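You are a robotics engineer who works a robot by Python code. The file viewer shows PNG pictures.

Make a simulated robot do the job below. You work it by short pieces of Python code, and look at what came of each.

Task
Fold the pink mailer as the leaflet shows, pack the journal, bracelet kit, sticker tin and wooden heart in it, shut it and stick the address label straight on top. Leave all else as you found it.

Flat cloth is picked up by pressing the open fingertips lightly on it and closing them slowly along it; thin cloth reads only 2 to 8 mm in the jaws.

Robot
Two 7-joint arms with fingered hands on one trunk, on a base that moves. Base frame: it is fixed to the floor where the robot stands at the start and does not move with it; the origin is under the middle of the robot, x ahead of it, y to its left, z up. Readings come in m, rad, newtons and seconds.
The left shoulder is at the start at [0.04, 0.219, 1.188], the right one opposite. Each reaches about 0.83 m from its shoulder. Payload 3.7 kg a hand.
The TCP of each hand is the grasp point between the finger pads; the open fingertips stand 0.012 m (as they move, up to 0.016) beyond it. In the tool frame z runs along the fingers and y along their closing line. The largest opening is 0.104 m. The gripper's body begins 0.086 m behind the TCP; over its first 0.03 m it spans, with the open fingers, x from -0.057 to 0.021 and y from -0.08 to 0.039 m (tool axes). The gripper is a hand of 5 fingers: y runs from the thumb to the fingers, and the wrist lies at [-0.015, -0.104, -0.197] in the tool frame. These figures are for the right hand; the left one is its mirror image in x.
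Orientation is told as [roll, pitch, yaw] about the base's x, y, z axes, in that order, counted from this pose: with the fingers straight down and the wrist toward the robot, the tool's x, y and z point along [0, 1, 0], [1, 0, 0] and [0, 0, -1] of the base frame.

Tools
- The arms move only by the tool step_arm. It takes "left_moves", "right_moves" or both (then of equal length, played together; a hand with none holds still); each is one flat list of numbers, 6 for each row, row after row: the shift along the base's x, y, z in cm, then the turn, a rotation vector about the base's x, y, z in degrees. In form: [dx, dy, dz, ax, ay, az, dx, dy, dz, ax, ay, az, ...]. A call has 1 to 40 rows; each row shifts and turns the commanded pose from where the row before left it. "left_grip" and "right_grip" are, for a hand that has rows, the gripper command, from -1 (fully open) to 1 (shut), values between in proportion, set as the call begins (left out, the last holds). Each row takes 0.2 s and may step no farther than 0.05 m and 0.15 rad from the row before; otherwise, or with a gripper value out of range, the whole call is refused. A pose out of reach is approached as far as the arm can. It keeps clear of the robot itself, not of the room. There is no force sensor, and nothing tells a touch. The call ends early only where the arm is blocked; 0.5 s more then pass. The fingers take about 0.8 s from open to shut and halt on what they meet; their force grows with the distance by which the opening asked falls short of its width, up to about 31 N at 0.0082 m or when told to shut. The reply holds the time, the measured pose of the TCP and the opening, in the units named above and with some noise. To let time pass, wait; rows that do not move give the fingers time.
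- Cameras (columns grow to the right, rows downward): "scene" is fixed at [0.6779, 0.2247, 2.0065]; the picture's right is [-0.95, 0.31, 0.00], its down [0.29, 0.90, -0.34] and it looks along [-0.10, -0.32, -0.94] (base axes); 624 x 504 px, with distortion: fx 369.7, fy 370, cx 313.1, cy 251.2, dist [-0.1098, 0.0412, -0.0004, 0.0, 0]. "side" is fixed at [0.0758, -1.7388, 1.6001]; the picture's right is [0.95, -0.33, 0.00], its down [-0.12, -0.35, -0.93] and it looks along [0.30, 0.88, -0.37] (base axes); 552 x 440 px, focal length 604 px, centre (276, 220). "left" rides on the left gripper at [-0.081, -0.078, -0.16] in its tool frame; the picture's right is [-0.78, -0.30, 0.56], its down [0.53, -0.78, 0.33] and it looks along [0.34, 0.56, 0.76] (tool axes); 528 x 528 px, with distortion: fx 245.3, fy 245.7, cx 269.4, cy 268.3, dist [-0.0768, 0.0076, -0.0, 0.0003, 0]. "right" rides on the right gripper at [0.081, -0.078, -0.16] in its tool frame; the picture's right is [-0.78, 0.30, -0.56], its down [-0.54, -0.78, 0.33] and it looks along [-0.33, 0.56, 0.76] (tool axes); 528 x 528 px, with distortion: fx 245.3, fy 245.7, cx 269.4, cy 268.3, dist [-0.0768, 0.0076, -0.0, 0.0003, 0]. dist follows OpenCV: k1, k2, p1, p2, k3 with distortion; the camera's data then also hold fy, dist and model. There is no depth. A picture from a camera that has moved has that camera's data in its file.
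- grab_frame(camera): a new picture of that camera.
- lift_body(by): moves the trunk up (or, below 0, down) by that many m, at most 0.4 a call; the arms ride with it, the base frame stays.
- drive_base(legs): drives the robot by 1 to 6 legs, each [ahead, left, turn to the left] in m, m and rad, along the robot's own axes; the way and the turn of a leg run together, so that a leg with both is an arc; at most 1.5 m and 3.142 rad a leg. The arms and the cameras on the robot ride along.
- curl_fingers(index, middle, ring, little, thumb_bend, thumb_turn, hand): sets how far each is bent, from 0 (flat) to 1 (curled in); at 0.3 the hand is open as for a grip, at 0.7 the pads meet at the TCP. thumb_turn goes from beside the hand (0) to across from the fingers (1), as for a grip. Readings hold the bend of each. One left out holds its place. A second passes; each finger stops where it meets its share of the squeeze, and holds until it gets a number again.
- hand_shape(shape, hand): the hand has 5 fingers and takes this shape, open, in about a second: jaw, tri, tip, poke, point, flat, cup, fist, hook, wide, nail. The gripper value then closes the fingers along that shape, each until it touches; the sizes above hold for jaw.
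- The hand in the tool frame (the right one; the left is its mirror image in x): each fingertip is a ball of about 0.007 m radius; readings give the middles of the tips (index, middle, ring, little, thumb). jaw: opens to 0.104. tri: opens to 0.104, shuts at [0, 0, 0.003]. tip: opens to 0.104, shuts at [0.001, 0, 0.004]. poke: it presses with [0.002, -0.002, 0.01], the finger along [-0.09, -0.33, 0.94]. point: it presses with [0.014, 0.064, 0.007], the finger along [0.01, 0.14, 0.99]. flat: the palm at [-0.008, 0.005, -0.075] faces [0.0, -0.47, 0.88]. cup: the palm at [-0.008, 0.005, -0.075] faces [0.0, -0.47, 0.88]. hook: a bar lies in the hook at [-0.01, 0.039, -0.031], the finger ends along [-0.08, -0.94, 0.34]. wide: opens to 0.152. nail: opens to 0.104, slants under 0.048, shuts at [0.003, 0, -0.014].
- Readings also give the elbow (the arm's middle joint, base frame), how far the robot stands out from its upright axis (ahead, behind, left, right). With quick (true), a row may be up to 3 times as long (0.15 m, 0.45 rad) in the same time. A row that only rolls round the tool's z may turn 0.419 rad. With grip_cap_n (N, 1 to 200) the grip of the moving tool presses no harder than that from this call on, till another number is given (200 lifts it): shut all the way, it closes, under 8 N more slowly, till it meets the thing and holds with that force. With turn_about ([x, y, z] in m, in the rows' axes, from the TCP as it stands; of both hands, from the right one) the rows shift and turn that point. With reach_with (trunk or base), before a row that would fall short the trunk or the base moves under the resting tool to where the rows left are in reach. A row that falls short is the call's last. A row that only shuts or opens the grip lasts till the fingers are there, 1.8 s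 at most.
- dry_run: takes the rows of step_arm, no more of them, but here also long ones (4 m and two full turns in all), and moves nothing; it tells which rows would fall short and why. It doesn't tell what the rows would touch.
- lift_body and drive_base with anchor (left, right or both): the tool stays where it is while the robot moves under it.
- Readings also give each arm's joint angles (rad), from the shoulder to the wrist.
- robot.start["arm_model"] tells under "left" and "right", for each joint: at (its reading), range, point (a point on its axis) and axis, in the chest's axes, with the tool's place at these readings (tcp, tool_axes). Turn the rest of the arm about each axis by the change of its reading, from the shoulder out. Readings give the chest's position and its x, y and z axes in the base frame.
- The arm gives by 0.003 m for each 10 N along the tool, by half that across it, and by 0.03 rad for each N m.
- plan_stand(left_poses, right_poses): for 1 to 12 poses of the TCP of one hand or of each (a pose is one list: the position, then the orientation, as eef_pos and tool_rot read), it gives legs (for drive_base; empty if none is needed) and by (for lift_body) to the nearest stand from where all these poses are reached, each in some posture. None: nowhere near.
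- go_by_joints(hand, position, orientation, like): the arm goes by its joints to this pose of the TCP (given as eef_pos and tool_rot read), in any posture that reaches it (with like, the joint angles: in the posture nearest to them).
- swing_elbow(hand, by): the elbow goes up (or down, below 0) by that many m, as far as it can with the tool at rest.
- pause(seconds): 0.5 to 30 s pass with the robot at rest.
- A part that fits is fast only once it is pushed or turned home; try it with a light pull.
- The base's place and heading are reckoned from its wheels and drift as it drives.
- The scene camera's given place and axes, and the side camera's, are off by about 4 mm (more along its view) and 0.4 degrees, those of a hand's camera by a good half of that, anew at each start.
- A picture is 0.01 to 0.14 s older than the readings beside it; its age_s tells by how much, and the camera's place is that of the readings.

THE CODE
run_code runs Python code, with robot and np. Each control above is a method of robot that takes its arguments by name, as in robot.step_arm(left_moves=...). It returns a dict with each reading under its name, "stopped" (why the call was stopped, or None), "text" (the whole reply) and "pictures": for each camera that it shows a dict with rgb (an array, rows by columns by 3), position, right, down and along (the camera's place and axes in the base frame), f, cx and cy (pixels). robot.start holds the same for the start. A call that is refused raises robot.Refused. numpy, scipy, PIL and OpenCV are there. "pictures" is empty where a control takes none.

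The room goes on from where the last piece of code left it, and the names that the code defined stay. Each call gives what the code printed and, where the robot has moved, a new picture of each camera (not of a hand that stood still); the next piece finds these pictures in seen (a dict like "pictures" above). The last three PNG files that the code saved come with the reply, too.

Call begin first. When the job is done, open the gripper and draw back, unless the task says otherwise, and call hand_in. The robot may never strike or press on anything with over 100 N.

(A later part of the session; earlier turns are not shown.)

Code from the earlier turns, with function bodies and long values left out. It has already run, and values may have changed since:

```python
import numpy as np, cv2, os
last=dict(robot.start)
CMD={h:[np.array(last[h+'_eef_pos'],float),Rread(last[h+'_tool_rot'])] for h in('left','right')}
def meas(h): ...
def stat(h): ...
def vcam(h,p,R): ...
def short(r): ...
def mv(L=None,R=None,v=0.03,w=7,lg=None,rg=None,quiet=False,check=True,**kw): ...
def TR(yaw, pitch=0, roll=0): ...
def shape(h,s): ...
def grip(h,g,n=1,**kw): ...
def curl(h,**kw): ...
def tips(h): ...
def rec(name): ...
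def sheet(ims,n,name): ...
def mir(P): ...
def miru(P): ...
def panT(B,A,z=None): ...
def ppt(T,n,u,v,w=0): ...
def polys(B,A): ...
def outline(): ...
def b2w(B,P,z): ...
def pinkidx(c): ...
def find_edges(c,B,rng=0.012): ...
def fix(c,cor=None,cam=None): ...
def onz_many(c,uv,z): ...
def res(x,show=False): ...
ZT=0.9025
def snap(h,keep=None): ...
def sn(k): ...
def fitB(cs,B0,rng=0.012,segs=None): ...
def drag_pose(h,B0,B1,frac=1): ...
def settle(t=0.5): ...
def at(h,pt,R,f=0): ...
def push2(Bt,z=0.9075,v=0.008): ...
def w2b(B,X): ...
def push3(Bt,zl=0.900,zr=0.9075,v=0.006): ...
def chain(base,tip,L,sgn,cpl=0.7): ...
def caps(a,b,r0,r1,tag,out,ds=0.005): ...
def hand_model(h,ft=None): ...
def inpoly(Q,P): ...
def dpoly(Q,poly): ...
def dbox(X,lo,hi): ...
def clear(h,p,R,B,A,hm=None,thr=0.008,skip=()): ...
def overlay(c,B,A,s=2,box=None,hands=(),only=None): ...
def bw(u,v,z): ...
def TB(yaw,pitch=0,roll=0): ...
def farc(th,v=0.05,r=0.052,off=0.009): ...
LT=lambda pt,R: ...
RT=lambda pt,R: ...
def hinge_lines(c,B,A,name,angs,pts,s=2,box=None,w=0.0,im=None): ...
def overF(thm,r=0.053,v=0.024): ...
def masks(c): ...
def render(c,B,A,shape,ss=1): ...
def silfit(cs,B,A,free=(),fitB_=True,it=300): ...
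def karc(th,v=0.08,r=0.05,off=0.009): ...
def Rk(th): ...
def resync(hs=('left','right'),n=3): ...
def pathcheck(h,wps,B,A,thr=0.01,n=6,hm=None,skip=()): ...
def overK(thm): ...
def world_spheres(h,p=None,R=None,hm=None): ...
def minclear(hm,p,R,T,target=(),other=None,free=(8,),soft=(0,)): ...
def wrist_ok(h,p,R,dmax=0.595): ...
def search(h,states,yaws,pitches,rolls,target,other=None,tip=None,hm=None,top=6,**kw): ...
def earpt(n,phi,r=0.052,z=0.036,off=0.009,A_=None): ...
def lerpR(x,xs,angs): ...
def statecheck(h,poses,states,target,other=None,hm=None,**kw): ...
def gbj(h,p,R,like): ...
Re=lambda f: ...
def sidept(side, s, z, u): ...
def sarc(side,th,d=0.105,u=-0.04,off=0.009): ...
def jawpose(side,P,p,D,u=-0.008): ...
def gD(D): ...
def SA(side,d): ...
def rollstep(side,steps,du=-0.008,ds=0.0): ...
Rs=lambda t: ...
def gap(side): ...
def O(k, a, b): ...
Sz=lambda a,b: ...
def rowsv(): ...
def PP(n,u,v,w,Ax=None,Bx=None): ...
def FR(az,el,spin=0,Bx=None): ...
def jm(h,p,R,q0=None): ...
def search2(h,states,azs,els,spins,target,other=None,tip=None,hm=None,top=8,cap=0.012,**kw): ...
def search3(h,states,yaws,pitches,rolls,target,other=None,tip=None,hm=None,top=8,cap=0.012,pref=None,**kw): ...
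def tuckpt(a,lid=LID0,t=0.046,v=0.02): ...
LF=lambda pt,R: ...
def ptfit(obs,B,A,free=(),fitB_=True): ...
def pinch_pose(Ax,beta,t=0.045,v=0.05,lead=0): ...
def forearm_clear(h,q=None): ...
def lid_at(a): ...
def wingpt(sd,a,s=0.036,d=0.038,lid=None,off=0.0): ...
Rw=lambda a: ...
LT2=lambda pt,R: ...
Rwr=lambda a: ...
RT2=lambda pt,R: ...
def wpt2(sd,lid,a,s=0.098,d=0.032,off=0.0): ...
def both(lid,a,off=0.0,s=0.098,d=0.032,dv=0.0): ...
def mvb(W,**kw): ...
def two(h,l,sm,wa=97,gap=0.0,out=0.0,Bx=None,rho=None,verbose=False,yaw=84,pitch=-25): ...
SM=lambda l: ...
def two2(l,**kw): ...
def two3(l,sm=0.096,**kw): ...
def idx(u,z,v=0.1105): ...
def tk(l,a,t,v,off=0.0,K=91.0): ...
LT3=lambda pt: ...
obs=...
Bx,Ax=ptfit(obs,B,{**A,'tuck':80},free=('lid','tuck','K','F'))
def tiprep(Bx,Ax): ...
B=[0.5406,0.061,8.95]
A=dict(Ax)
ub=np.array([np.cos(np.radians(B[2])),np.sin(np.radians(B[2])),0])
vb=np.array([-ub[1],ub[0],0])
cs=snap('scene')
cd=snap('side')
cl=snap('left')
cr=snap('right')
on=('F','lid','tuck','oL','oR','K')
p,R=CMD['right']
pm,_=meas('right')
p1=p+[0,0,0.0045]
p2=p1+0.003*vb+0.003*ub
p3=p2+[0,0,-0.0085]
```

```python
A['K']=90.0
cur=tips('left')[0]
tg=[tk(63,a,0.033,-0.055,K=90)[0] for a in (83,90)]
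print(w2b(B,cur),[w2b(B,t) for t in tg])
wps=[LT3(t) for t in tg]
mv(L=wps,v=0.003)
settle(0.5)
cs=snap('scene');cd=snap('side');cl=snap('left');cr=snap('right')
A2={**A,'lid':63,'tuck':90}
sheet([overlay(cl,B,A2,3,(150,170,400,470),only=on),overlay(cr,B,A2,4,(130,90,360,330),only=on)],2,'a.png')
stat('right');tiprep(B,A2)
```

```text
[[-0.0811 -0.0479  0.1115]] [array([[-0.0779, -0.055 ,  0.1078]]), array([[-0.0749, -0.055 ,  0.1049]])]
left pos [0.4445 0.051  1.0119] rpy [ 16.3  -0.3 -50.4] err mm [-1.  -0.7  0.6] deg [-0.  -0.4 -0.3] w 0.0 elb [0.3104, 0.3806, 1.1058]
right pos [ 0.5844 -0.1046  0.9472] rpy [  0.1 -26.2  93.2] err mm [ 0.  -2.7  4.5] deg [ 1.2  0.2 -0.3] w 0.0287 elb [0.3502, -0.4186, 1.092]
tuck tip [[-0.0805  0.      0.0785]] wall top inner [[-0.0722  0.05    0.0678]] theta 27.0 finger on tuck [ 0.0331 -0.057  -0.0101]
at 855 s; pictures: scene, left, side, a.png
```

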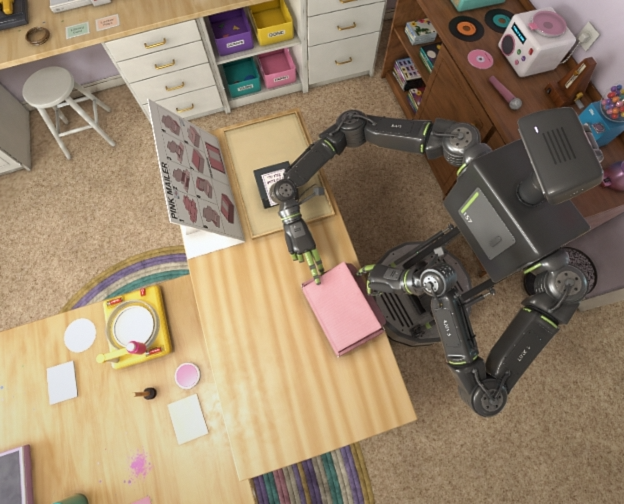

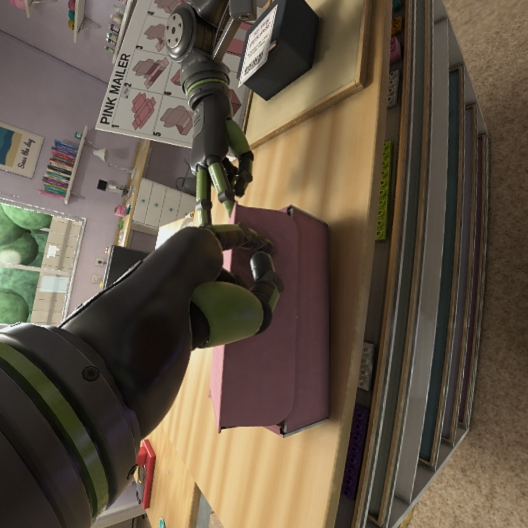

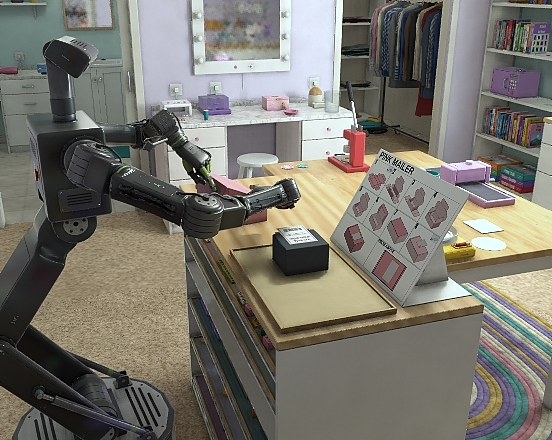

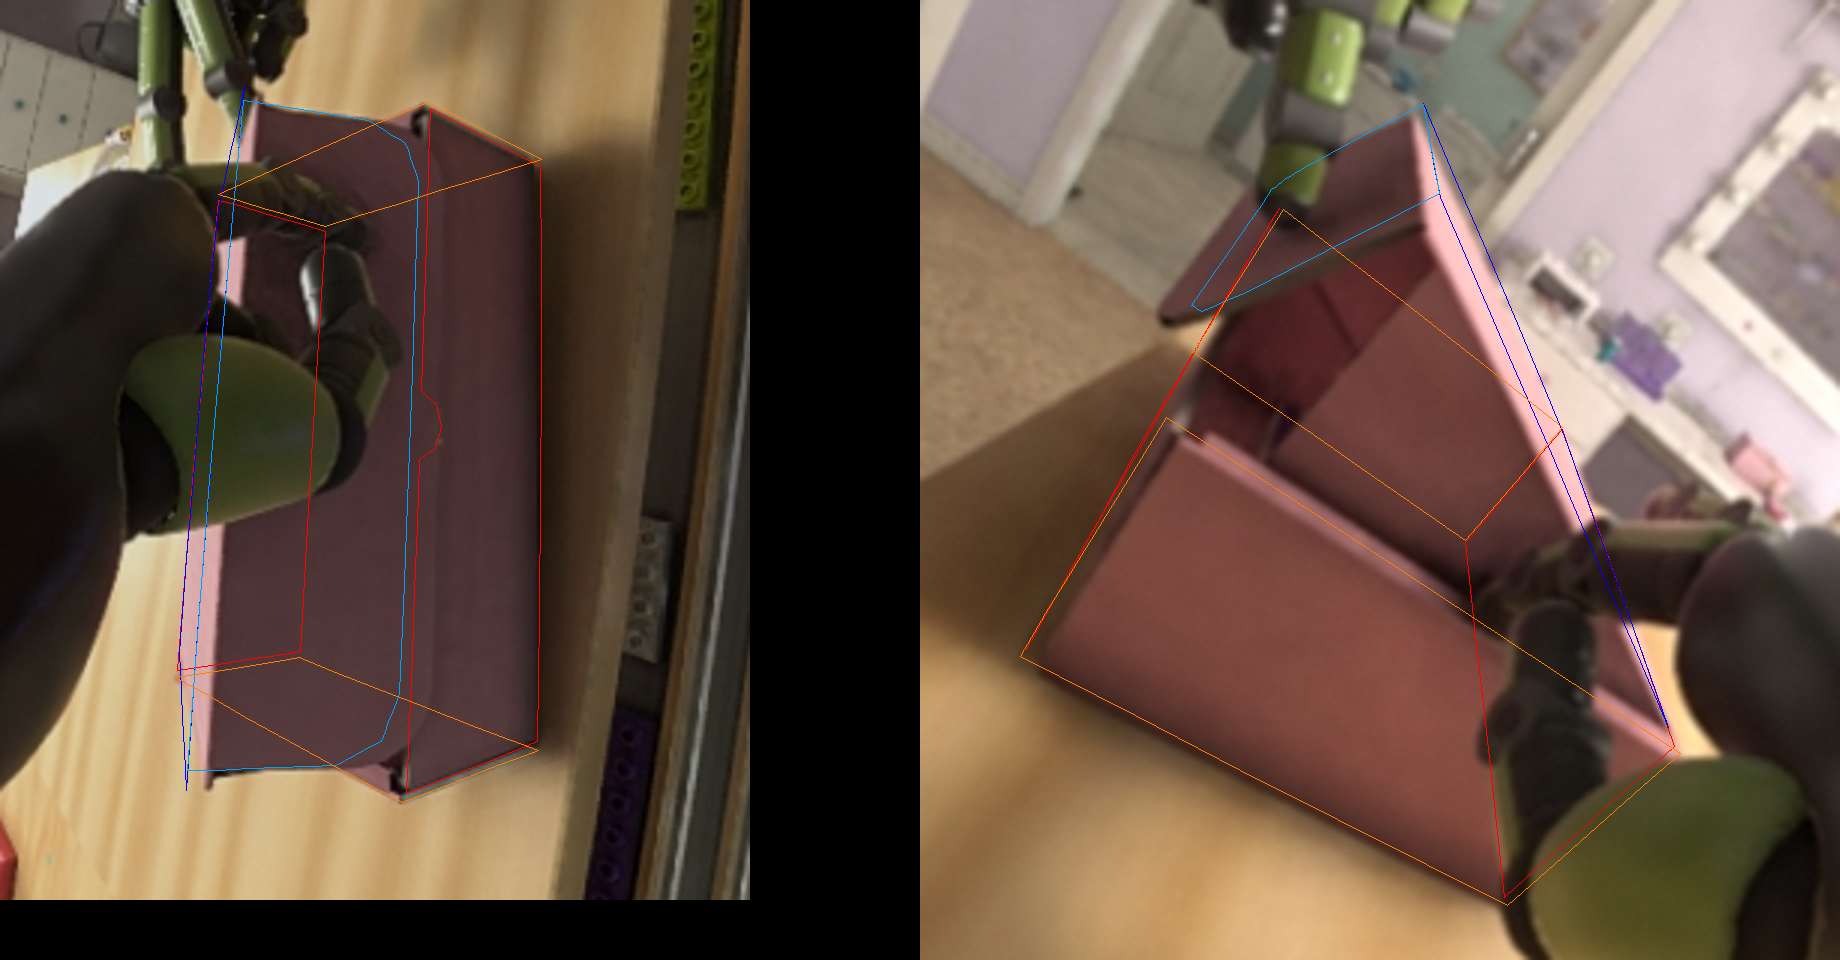

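```python
obs=[(cr,'lid',0.279,-0.102,255.75,147),(cr,'tuck',0.337,-0.082,190.25,169.5),(cr,'lid',0.279,0.102,254,116.5),(cr,'base',-0.073,-0.1145,157,255.75),
(cl,'lid',0.279,0.102,218.8,432.2),(cl,'lid',0.279,-0.102,235.5,201.2),(cl,'base',-0.073,-0.1145,540/3+149.5,163/3+169.5),(cl,'base',-0.073,0.1145,538/3+149.5,744/3+169.5)]
print(list(panT(B,A,ZT).keys()))
try:
    Bx,Ax=ptfit(obs,B,A2,free=('lid','tuck'))
    tiprep(Bx,Ax)
    sheet([overlay(cl,Bx,Ax,3,(150,170,400,470),only=on),overlay(cr,Bx,Ax,4,(130,90,360,330),only=on)],2,'a.png')
except Exception as e: print(repr(e))
```

```text
['base', 'F', 'K', 'lid', 'tuck', 'eFL', 'eKL', 'wL', 'oL', 'sL', 'iL', 'eFR', 'eKR', 'wR', 'oR', 'sR', 'iR']
pt [0.5432 0.0623 9.3633] {'lid': 65.3, 'tuck': 83.8} res [-0.2 -0.2  2.3 -0.6 -1.6  2.4 -0.6  0.8 -0.2 -0.2  0.4  0.2 -0.6 -1.3  0.   3.3]
tuck tip [[-0.0863 -0.      0.0755]] wall top inner [[-0.0722  0.05    0.0678]] theta 24.68941943897991 finger on tuck [ 0.0298 -0.0572 -0.0111]
at 855 s; pictures: a.png
```

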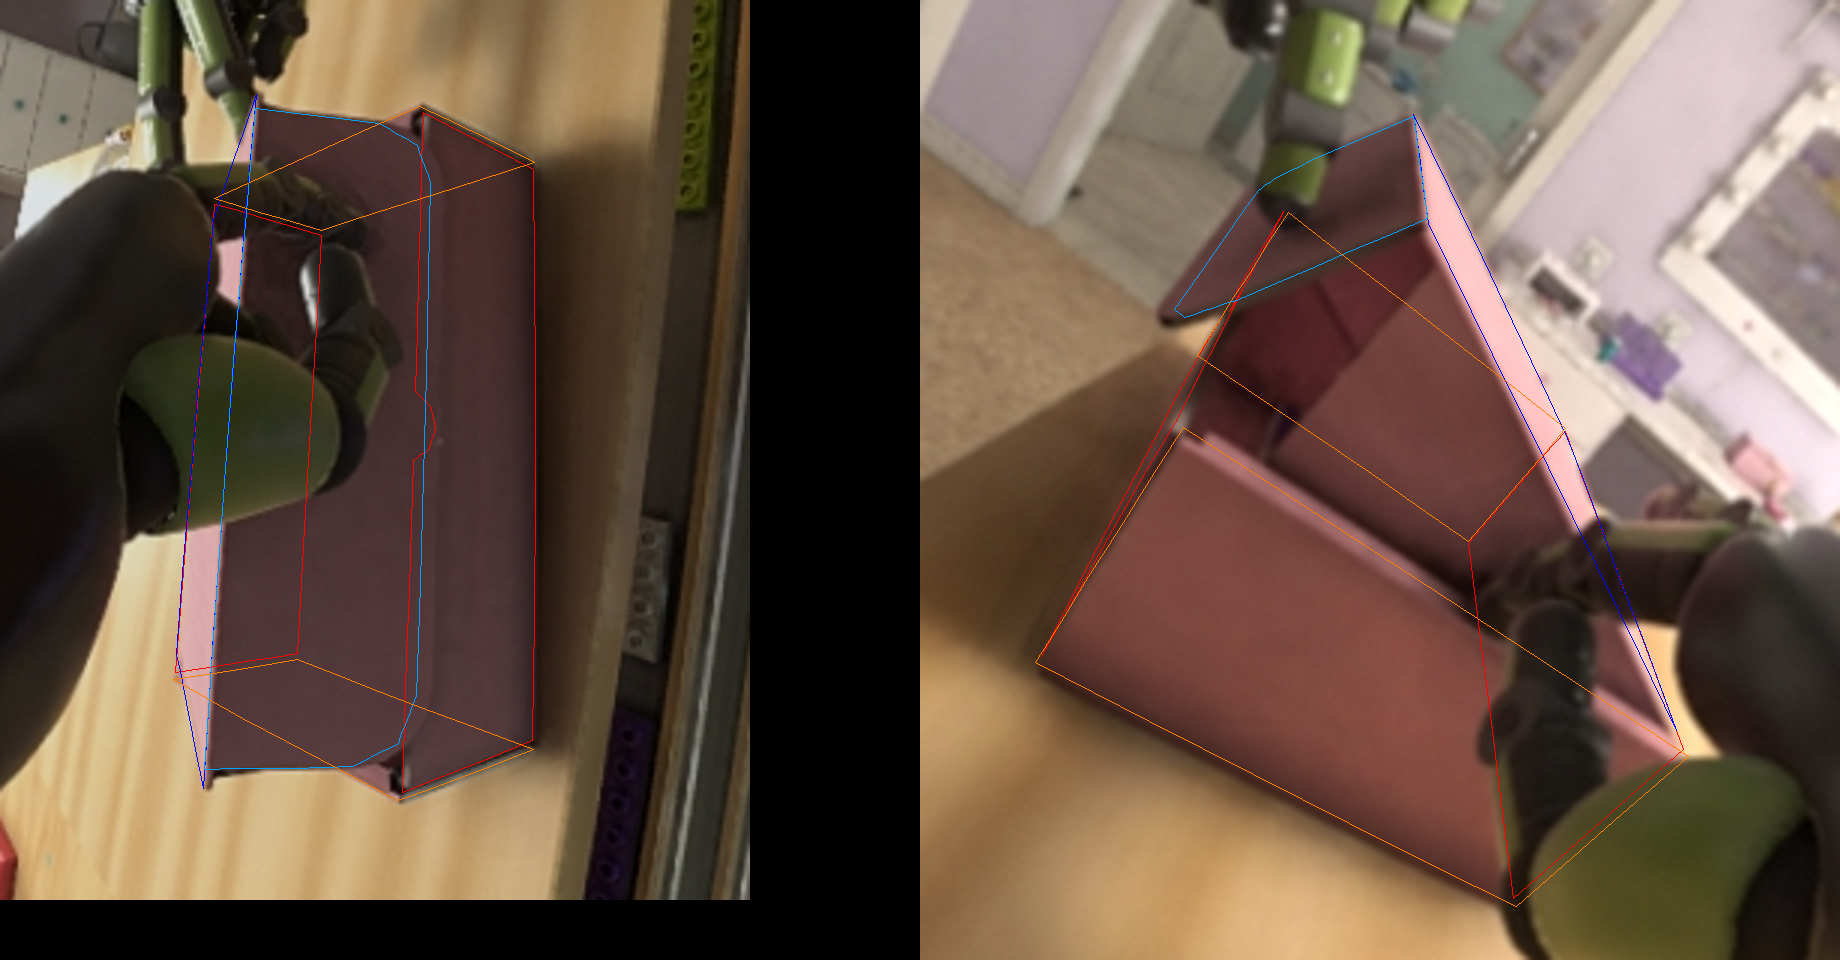

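```python
B=[0.5425,0.062,9.3];A={**Ax,'K':90.0}
ub=np.array([np.cos(np.radians(B[2])),np.sin(np.radians(B[2])),0]);vb=np.array([-ub[1],ub[0],0])
cur=tips('left')[0]
tg=[tk(l,a,0.030,-0.058,K=90,off=0.001)[0] for l,a in ((63,87),(60.5,92))]
print(w2b(B,cur),[w2b(B,t) for t in tg])
mv(L=[LT3(t) for t in tg],v=0.003)
settle(0.5)
def look(A2,B2=None):
    global cl,cr
    cl=snap('left');cr=snap('right');B2=B2 or B
    sheet([overlay(cl,B2,A2,3,(150,170,400,470),only=on),overlay(cr,B2,A2,4,(130,90,360,330),only=on)],2,'a.png')
    tiprep(B2,A2)
A2={**A,'lid':60.5,'tuck':92};look(A2)
```

```text
[[-0.0788 -0.0572  0.1055]] [array([[-0.0756, -0.058 ,  0.1092]]), array([[-0.0718, -0.058 ,  0.1135]])]
left pos [0.4508 0.0487 1.0212] rpy [ 16.   -0.1 -50.5] err mm [-0.6 -1.1  1.3] deg [-0.1 -0.1 -0.4] w 0.0957 elb [0.3164, 0.3775, 1.1095]
tuck tip [[-0.0781  0.      0.0841]] wall top inner [[-0.0722  0.05    0.0678]] theta 29.5 finger on tuck [ 0.0291 -0.0583 -0.0118]
at 857 s; pictures: scene, left, side, a.png
```

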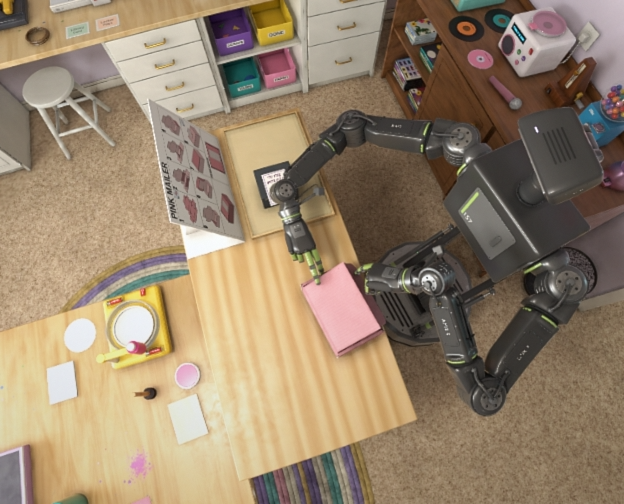

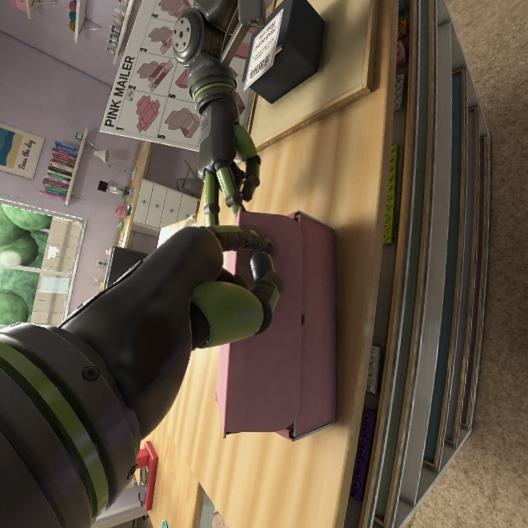

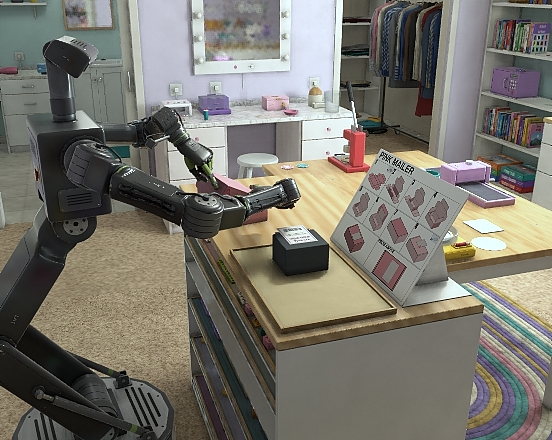

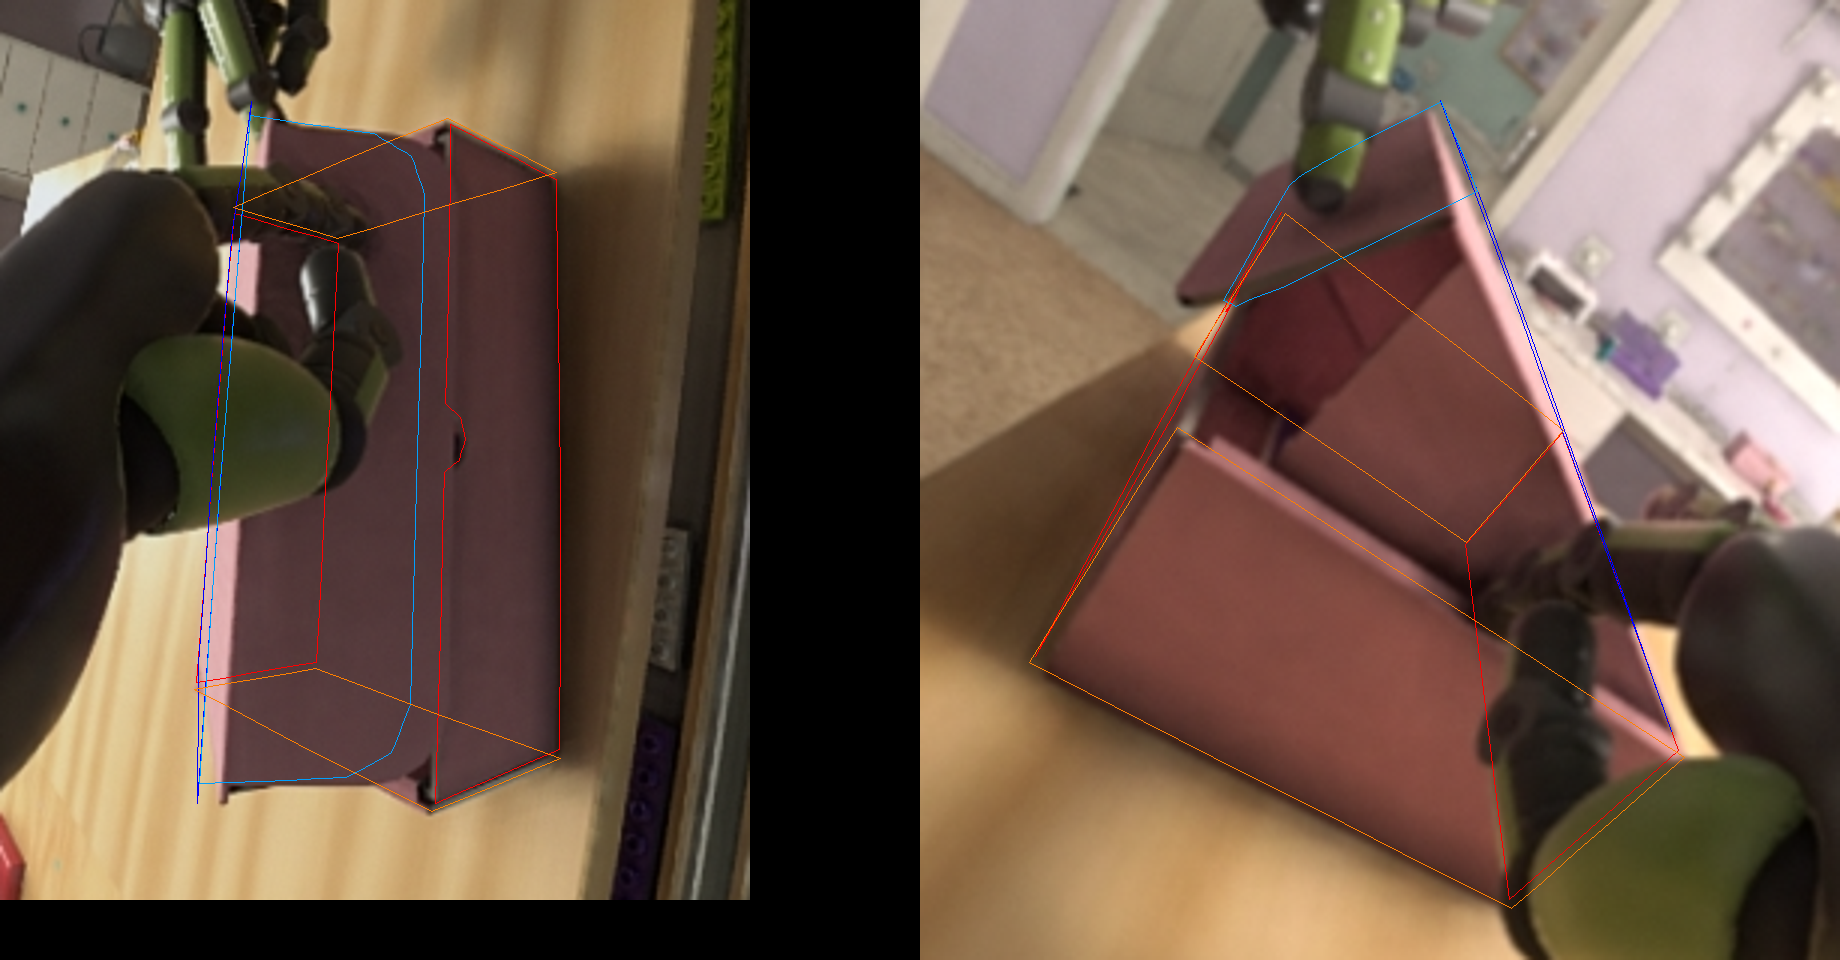

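```python
def fitnow(r_hinge,r_tip,r_lidL,r_bot,l_lidL,l_lidR,l_botR,l_botL,A0,free=('lid','tuck')):
    fr=lambda q:((q[0]-920)/4+129.5,q[1]/4+89.5);fl=lambda q:(q[0]/3+149.5,q[1]/3+169.5)
    obs=[(cr,'lid',0.279,-0.102,*fr(r_hinge)),(cr,'tuck',0.339,-0.082,*fr(r_tip)),(cr,'lid',0.279,0.102,*fr(r_lidL)),(cr,'base',-0.073,-0.1145,*fr(r_bot)),
    (cl,'lid',0.279,0.102,*fl(l_lidL)),(cl,'lid',0.279,-0.102,*fl(l_lidR)),(cl,'base',-0.073,-0.1145,*fl(l_botR)),(cl,'base',-0.073,0.1145,*fl(l_botL))]
    Bx,Ax=ptfit(obs,B,A0,free=free);tiprep(Bx,Ax)
    sheet([overlay(cl,Bx,Ax,3,(150,170,400,470),only=on),overlay(cr,Bx,Ax,4,(130,90,360,330),only=on)],2,'a.png')
    return Bx,Ax
Bx,Ax=fitnow((1457,222),(1180,298),(1430,108),(1036,663),(224,800),(270,118),(557,178),(558,752),A2,free=('lid','tuck','K'))
```

```text
pt [0.5449 0.0639 9.2614] {'lid': 63.1, 'tuck': 82.1, 'K': 90.1} res [-0.8  0.5  0.5 -0.2 -0.5  2.1 -0.4  1.6 -1.1  1.2  0.1 -1.8 -0.6 -1.1  0.   4.3]
tuck tip [[-0.0875 -0.      0.0823]] wall top inner [[-0.0722  0.05    0.0678]] theta 26.802156739151336 finger on tuck [ 0.0254 -0.0599 -0.0109]
at 857 s; pictures: a.png
```

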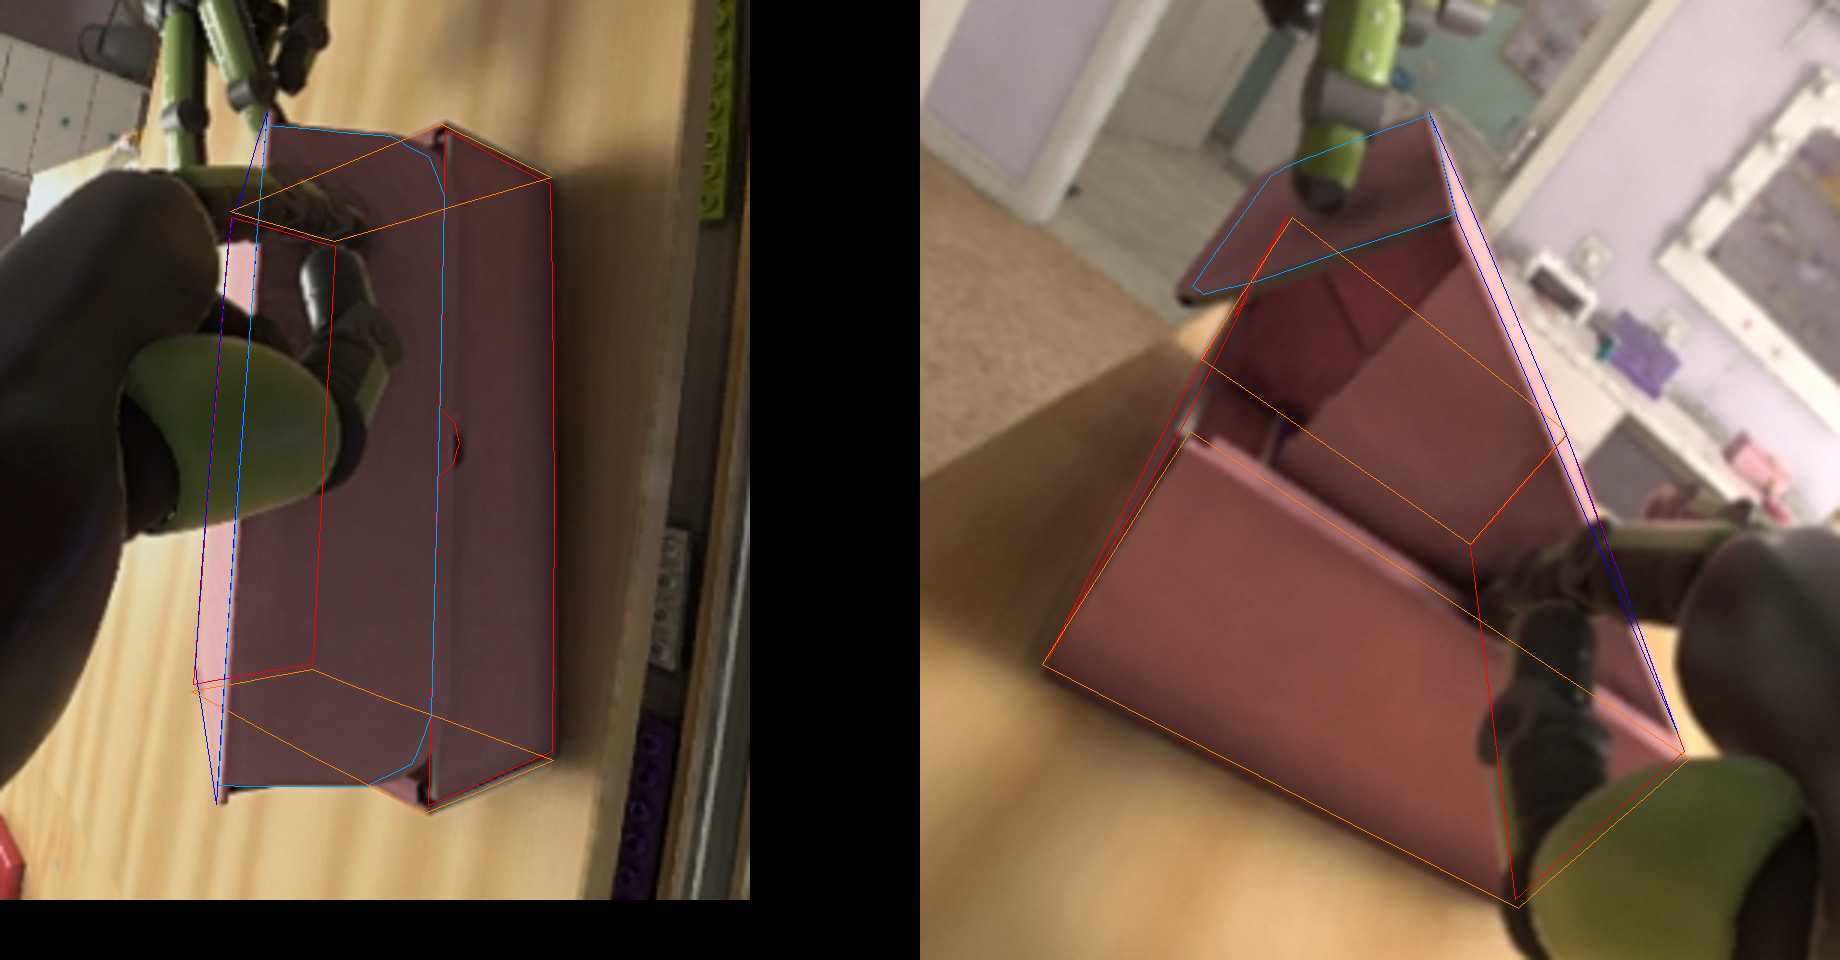

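```python
B=[0.5445,0.063,9.3];A={**Ax,'K':90.0}
cur=tips('left')[0];pc,Rc=CMD['left']
p0=tk(63,82.5,0.0255,-0.06,K=90,off=0.0024)[0]
tg=[tk(l,a,0.0255,-0.06,K=90,off=0.0024)[0] for l,a in ((62.7,90),(62.3,99))]
print(w2b(B,cur),w2b(B,p0),[w2b(B,t) for t in tg])
mv(L=[(pc+(t-p0)+0.001*ub,Rc) for t in tg],v=0.002)
settle(0.5)
A2={**A,'lid':62.3,'tuck':99};look(A2)
```

```text
[[-0.0755 -0.059   0.1154]] [[-0.0758 -0.06    0.1156]] [array([[-0.0734, -0.06  ,  0.1134]]), array([[-0.0701, -0.06  ,  0.1113]])]
left pos [0.4556 0.05   1.016 ] rpy [ 16.2  -0.5 -50.7] err mm [-2.4 -0.9  0.4] deg [-0.3 -0.4 -0.7] w 0.0 elb [0.3122, 0.3801, 1.1061]
Traceback (most recent call last):
  File "code183", line 8, in <module>
    A2={**A,'lid':62.3,'tuck':99};look(A2)
                                  ~~~~^^^^
  File "code181", line 10, in look
    cl=snap('left');cr=snap('right');B2=B2 or B
  File "code14", line 7, in snap
    return fix(c)
  File "code13", line 60, in fix
    cam=cam or c['cam'];d=(COR[cam] if cor is None else cor);M=Rc(c);o=dict(c);o['cam']=cam
                                                               ~~^^^
TypeError: 'numpy.ndarray' object is not callable
at 859 s; pictures: scene, left, side
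```

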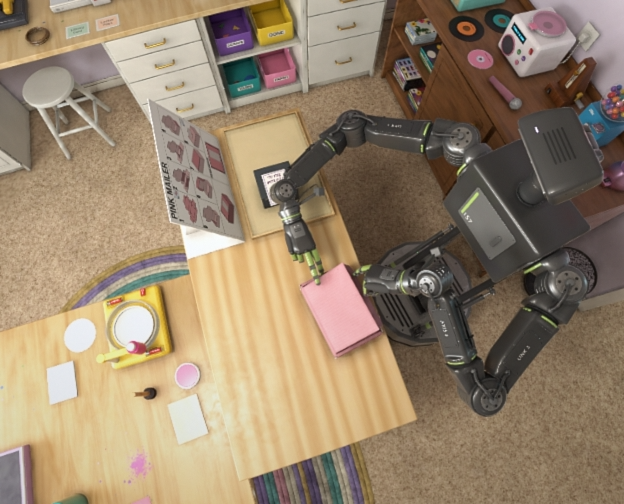

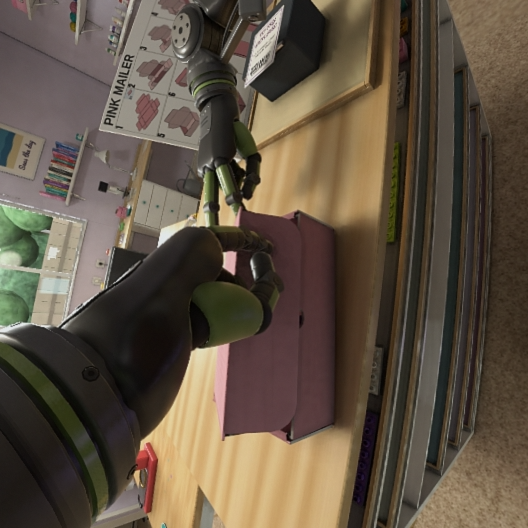

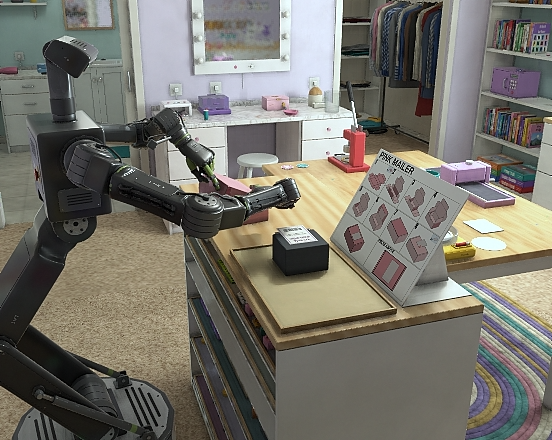

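```python
import linecache
L_=linecache.cache['code2'][2];i=[k for k,l in enumerate(L_) if l.startswith('def Rc')][0]
src=L_[i];k=i+1
while L_[k].startswith(' '): src+=L_[k];k+=1
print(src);exec(src)
A2={**A,'lid':62.3,'tuck':99};look(A2)
```

```text
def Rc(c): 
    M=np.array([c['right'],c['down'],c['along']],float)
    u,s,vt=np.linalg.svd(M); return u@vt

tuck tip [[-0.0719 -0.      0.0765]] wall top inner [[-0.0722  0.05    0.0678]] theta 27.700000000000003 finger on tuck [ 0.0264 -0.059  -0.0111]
at 859 s; pictures: a.png
```

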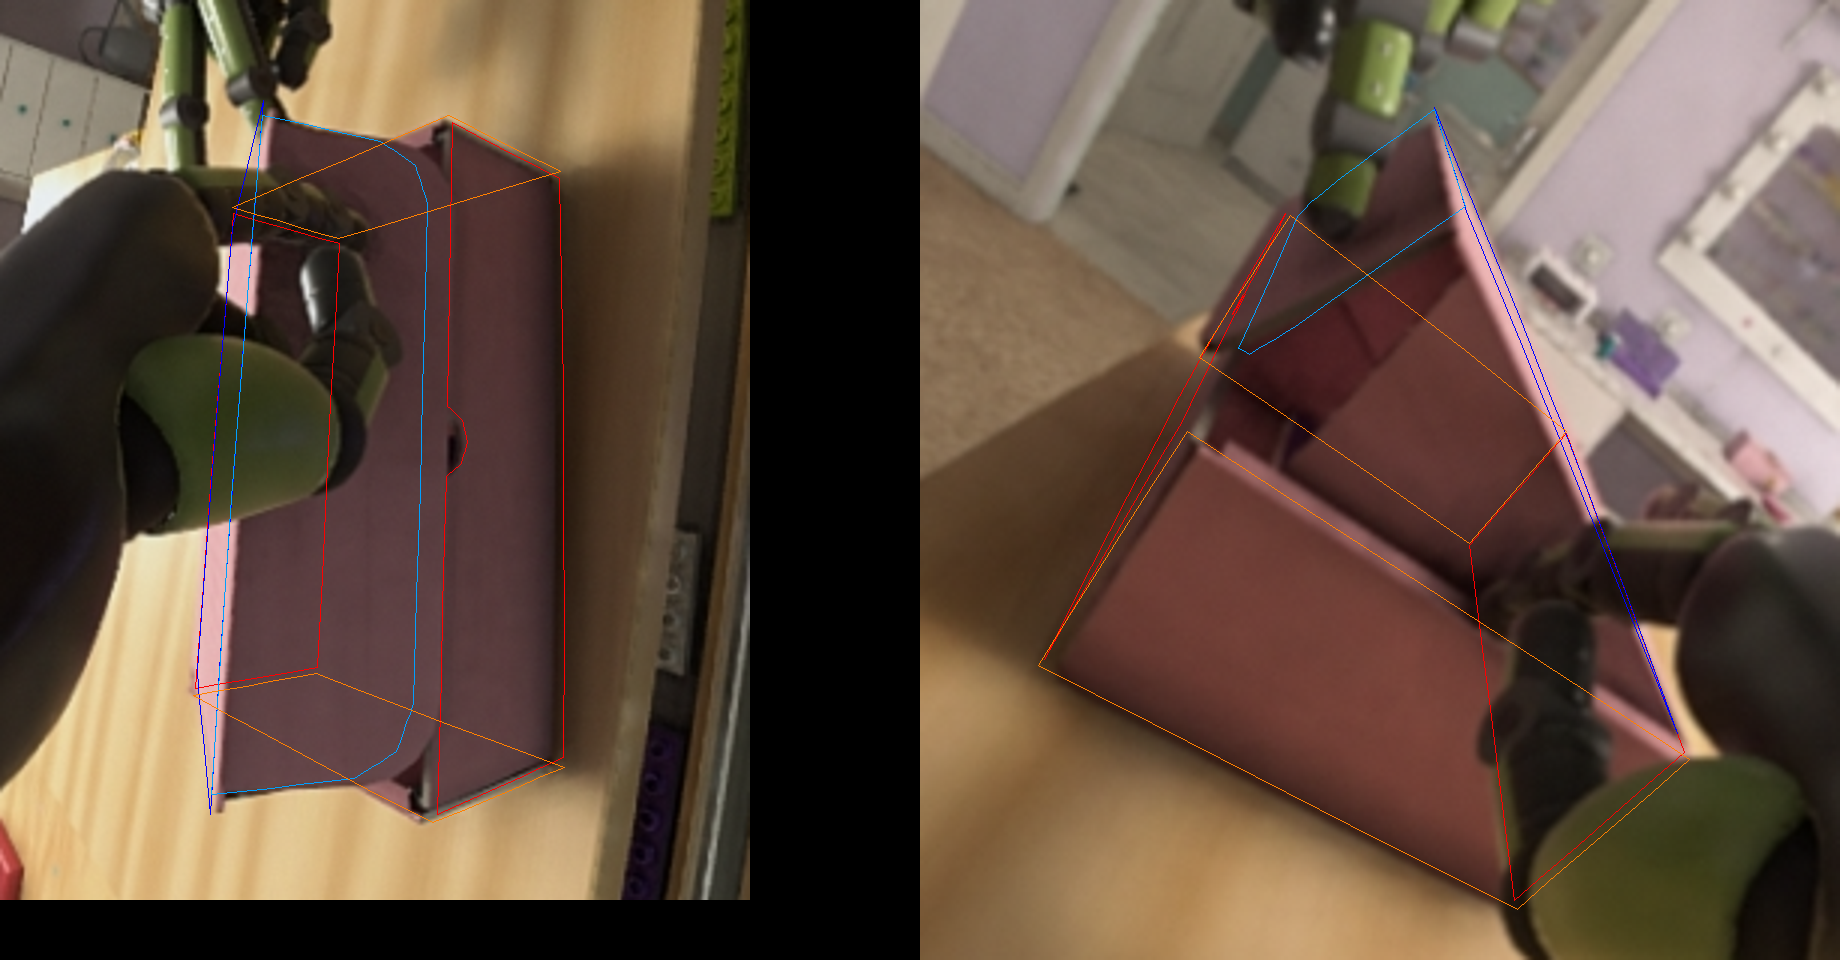

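```python
Bx,Ax=fitnow((1460,232),(1202,345),(1433,122),(1050,666),(221,810),(271,117),(555,178),(555,760),A2,free=('lid','tuck','K'))
print(w2b(Bx,tips('right')[0]),w2b(Bx,tips('right')[1]));stat('right')
```

```text
pt [0.5492 0.0651 8.8723] {'lid': 63.0, 'tuck': 89.5, 'K': 90.9} res [-0.7  0.8  1.2 -0.5 -0.1  0.6 -0.   2.2 -0.5  0.8  0.5 -1.7  0.2 -0.9 -0.1  3.9]
tuck tip [[-0.0822 -0.      0.0764]] wall top inner [[-0.0722  0.05    0.0678]] theta 26.12384636980253 finger on tuck [ 0.0255 -0.0609 -0.0104]
[[ 0.0031 -0.112   0.0734]] [[ 0.03   -0.0865  0.1079]]
right pos [ 0.5854 -0.1029  0.9468] rpy [  0.2 -26.1  93.1] err mm [ 1.  -1.   4.1] deg [ 1.1  0.3 -0.4] w 0.0293 elb [0.3485, -0.4189, 1.0937]
at 859 s; pictures: a.png
```

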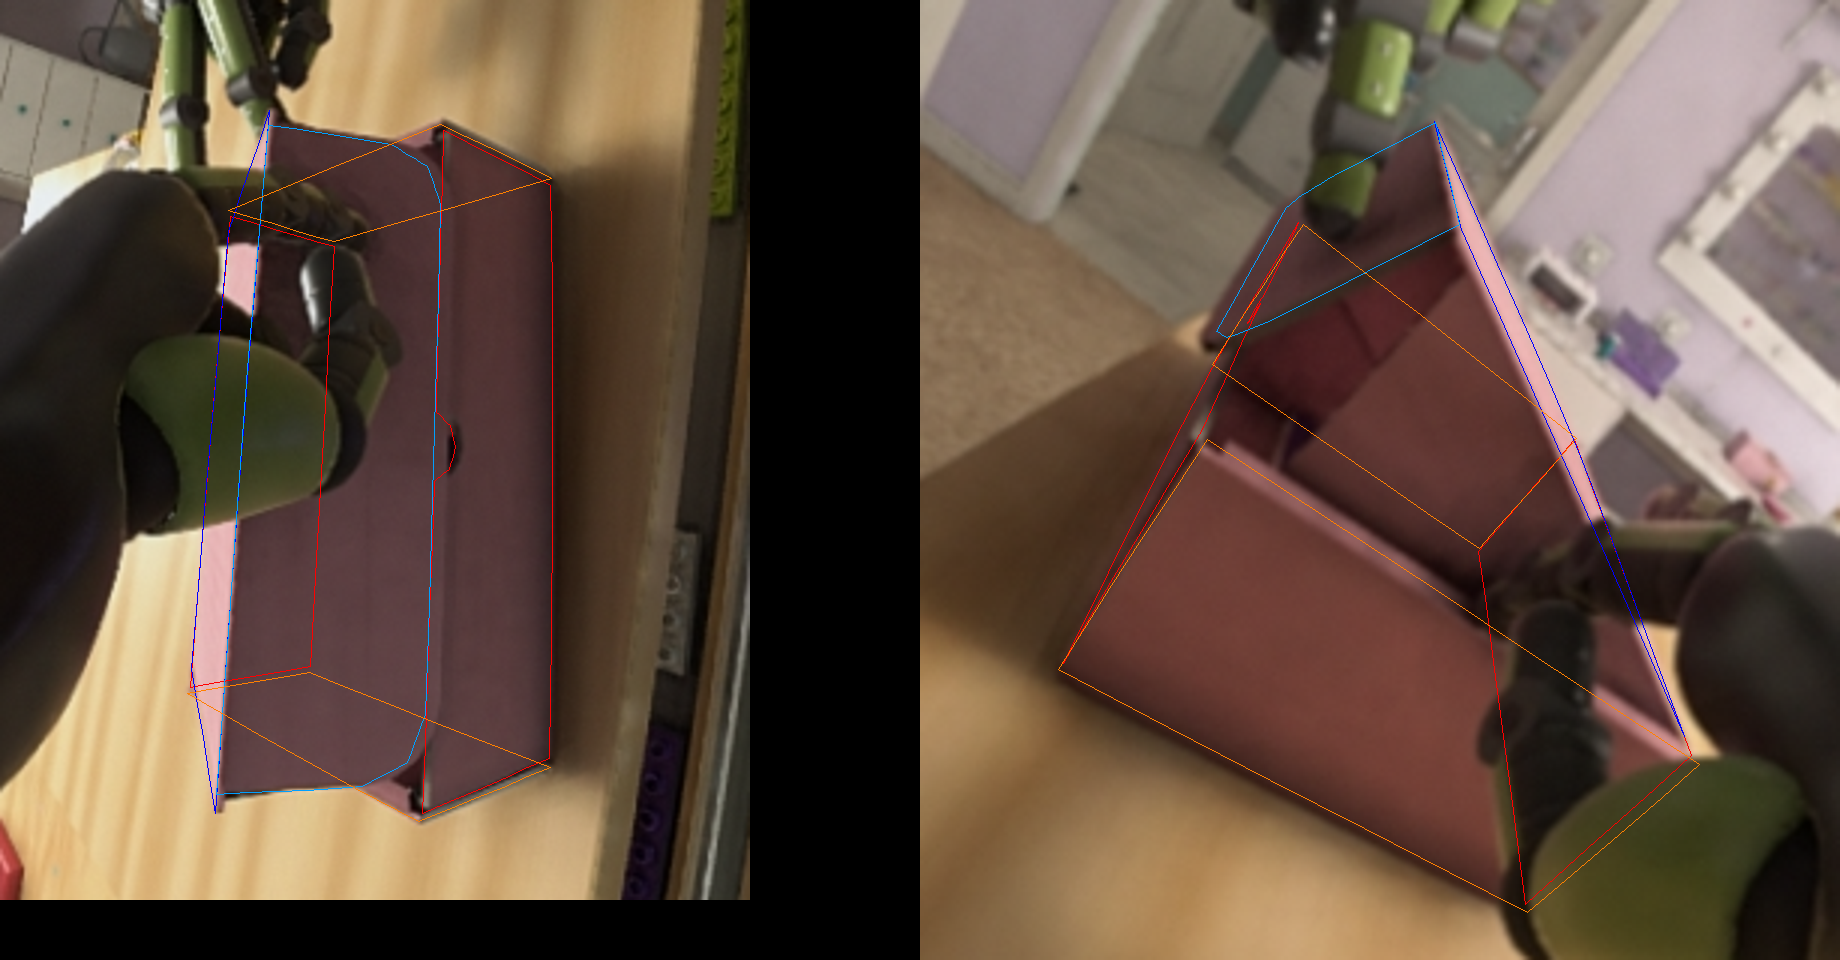

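```python
B=[0.5485,0.0645,8.9];A={**Ax,'K':90.5}
ub=np.array([np.cos(np.radians(B[2])),np.sin(np.radians(B[2])),0]);vb=np.array([-ub[1],ub[0],0])
p,R=CMD['right']
mv(R=(p+[0,0,-0.0035]+0.0012*vb,R),v=0.002);settle(0.5);stat('right');print(last['right_bend'],w2b(B,tips('right')[0]),w2b(B,tips('right')[1]))
pl,Rl=CMD['left']
mv(L=(pl+0.005*ub+[0,0,0.0005],Rl),v=0.002)
settle(0.5)
A2={**A,'lid':62.3,'tuck':97};look(A2)
```

```text
right pos [ 0.5842 -0.1031  0.9454] rpy [  0.2 -26.5  93.2] err mm [ 0.  -2.4  6.2] deg [ 1.5  0.2 -0.4] w 0.0295 elb [0.3512, -0.4148, 1.0908]
right pos [ 0.5844 -0.1032  0.9452] rpy [  0.2 -26.5  93.2] err mm [ 0.2 -2.5  6. ] deg [ 1.5  0.2 -0.4] w 0.0295 elb [0.3512, -0.4148, 1.0908]
[0.26, 0.0, 1.0, 1.0, 0.97, 0.95] [[ 0.0027 -0.1122  0.0731]] [[ 0.0295 -0.0866  0.1069]]
left pos [0.4606 0.0524 1.0177] rpy [ 16.1  -0.3 -50.6] err mm [-2.3  0.7  1.6] deg [-0.2 -0.3 -0.6] w 0.096 elb [0.3138, 0.3794, 1.1067]
tuck tip [[-0.0745  0.      0.076 ]] wall top inner [[-0.0722  0.05    0.0678]] theta 27.200000000000003 finger on tuck [ 0.0229 -0.0598 -0.0076]
at 862 s; pictures: scene, left, side, a.png
```

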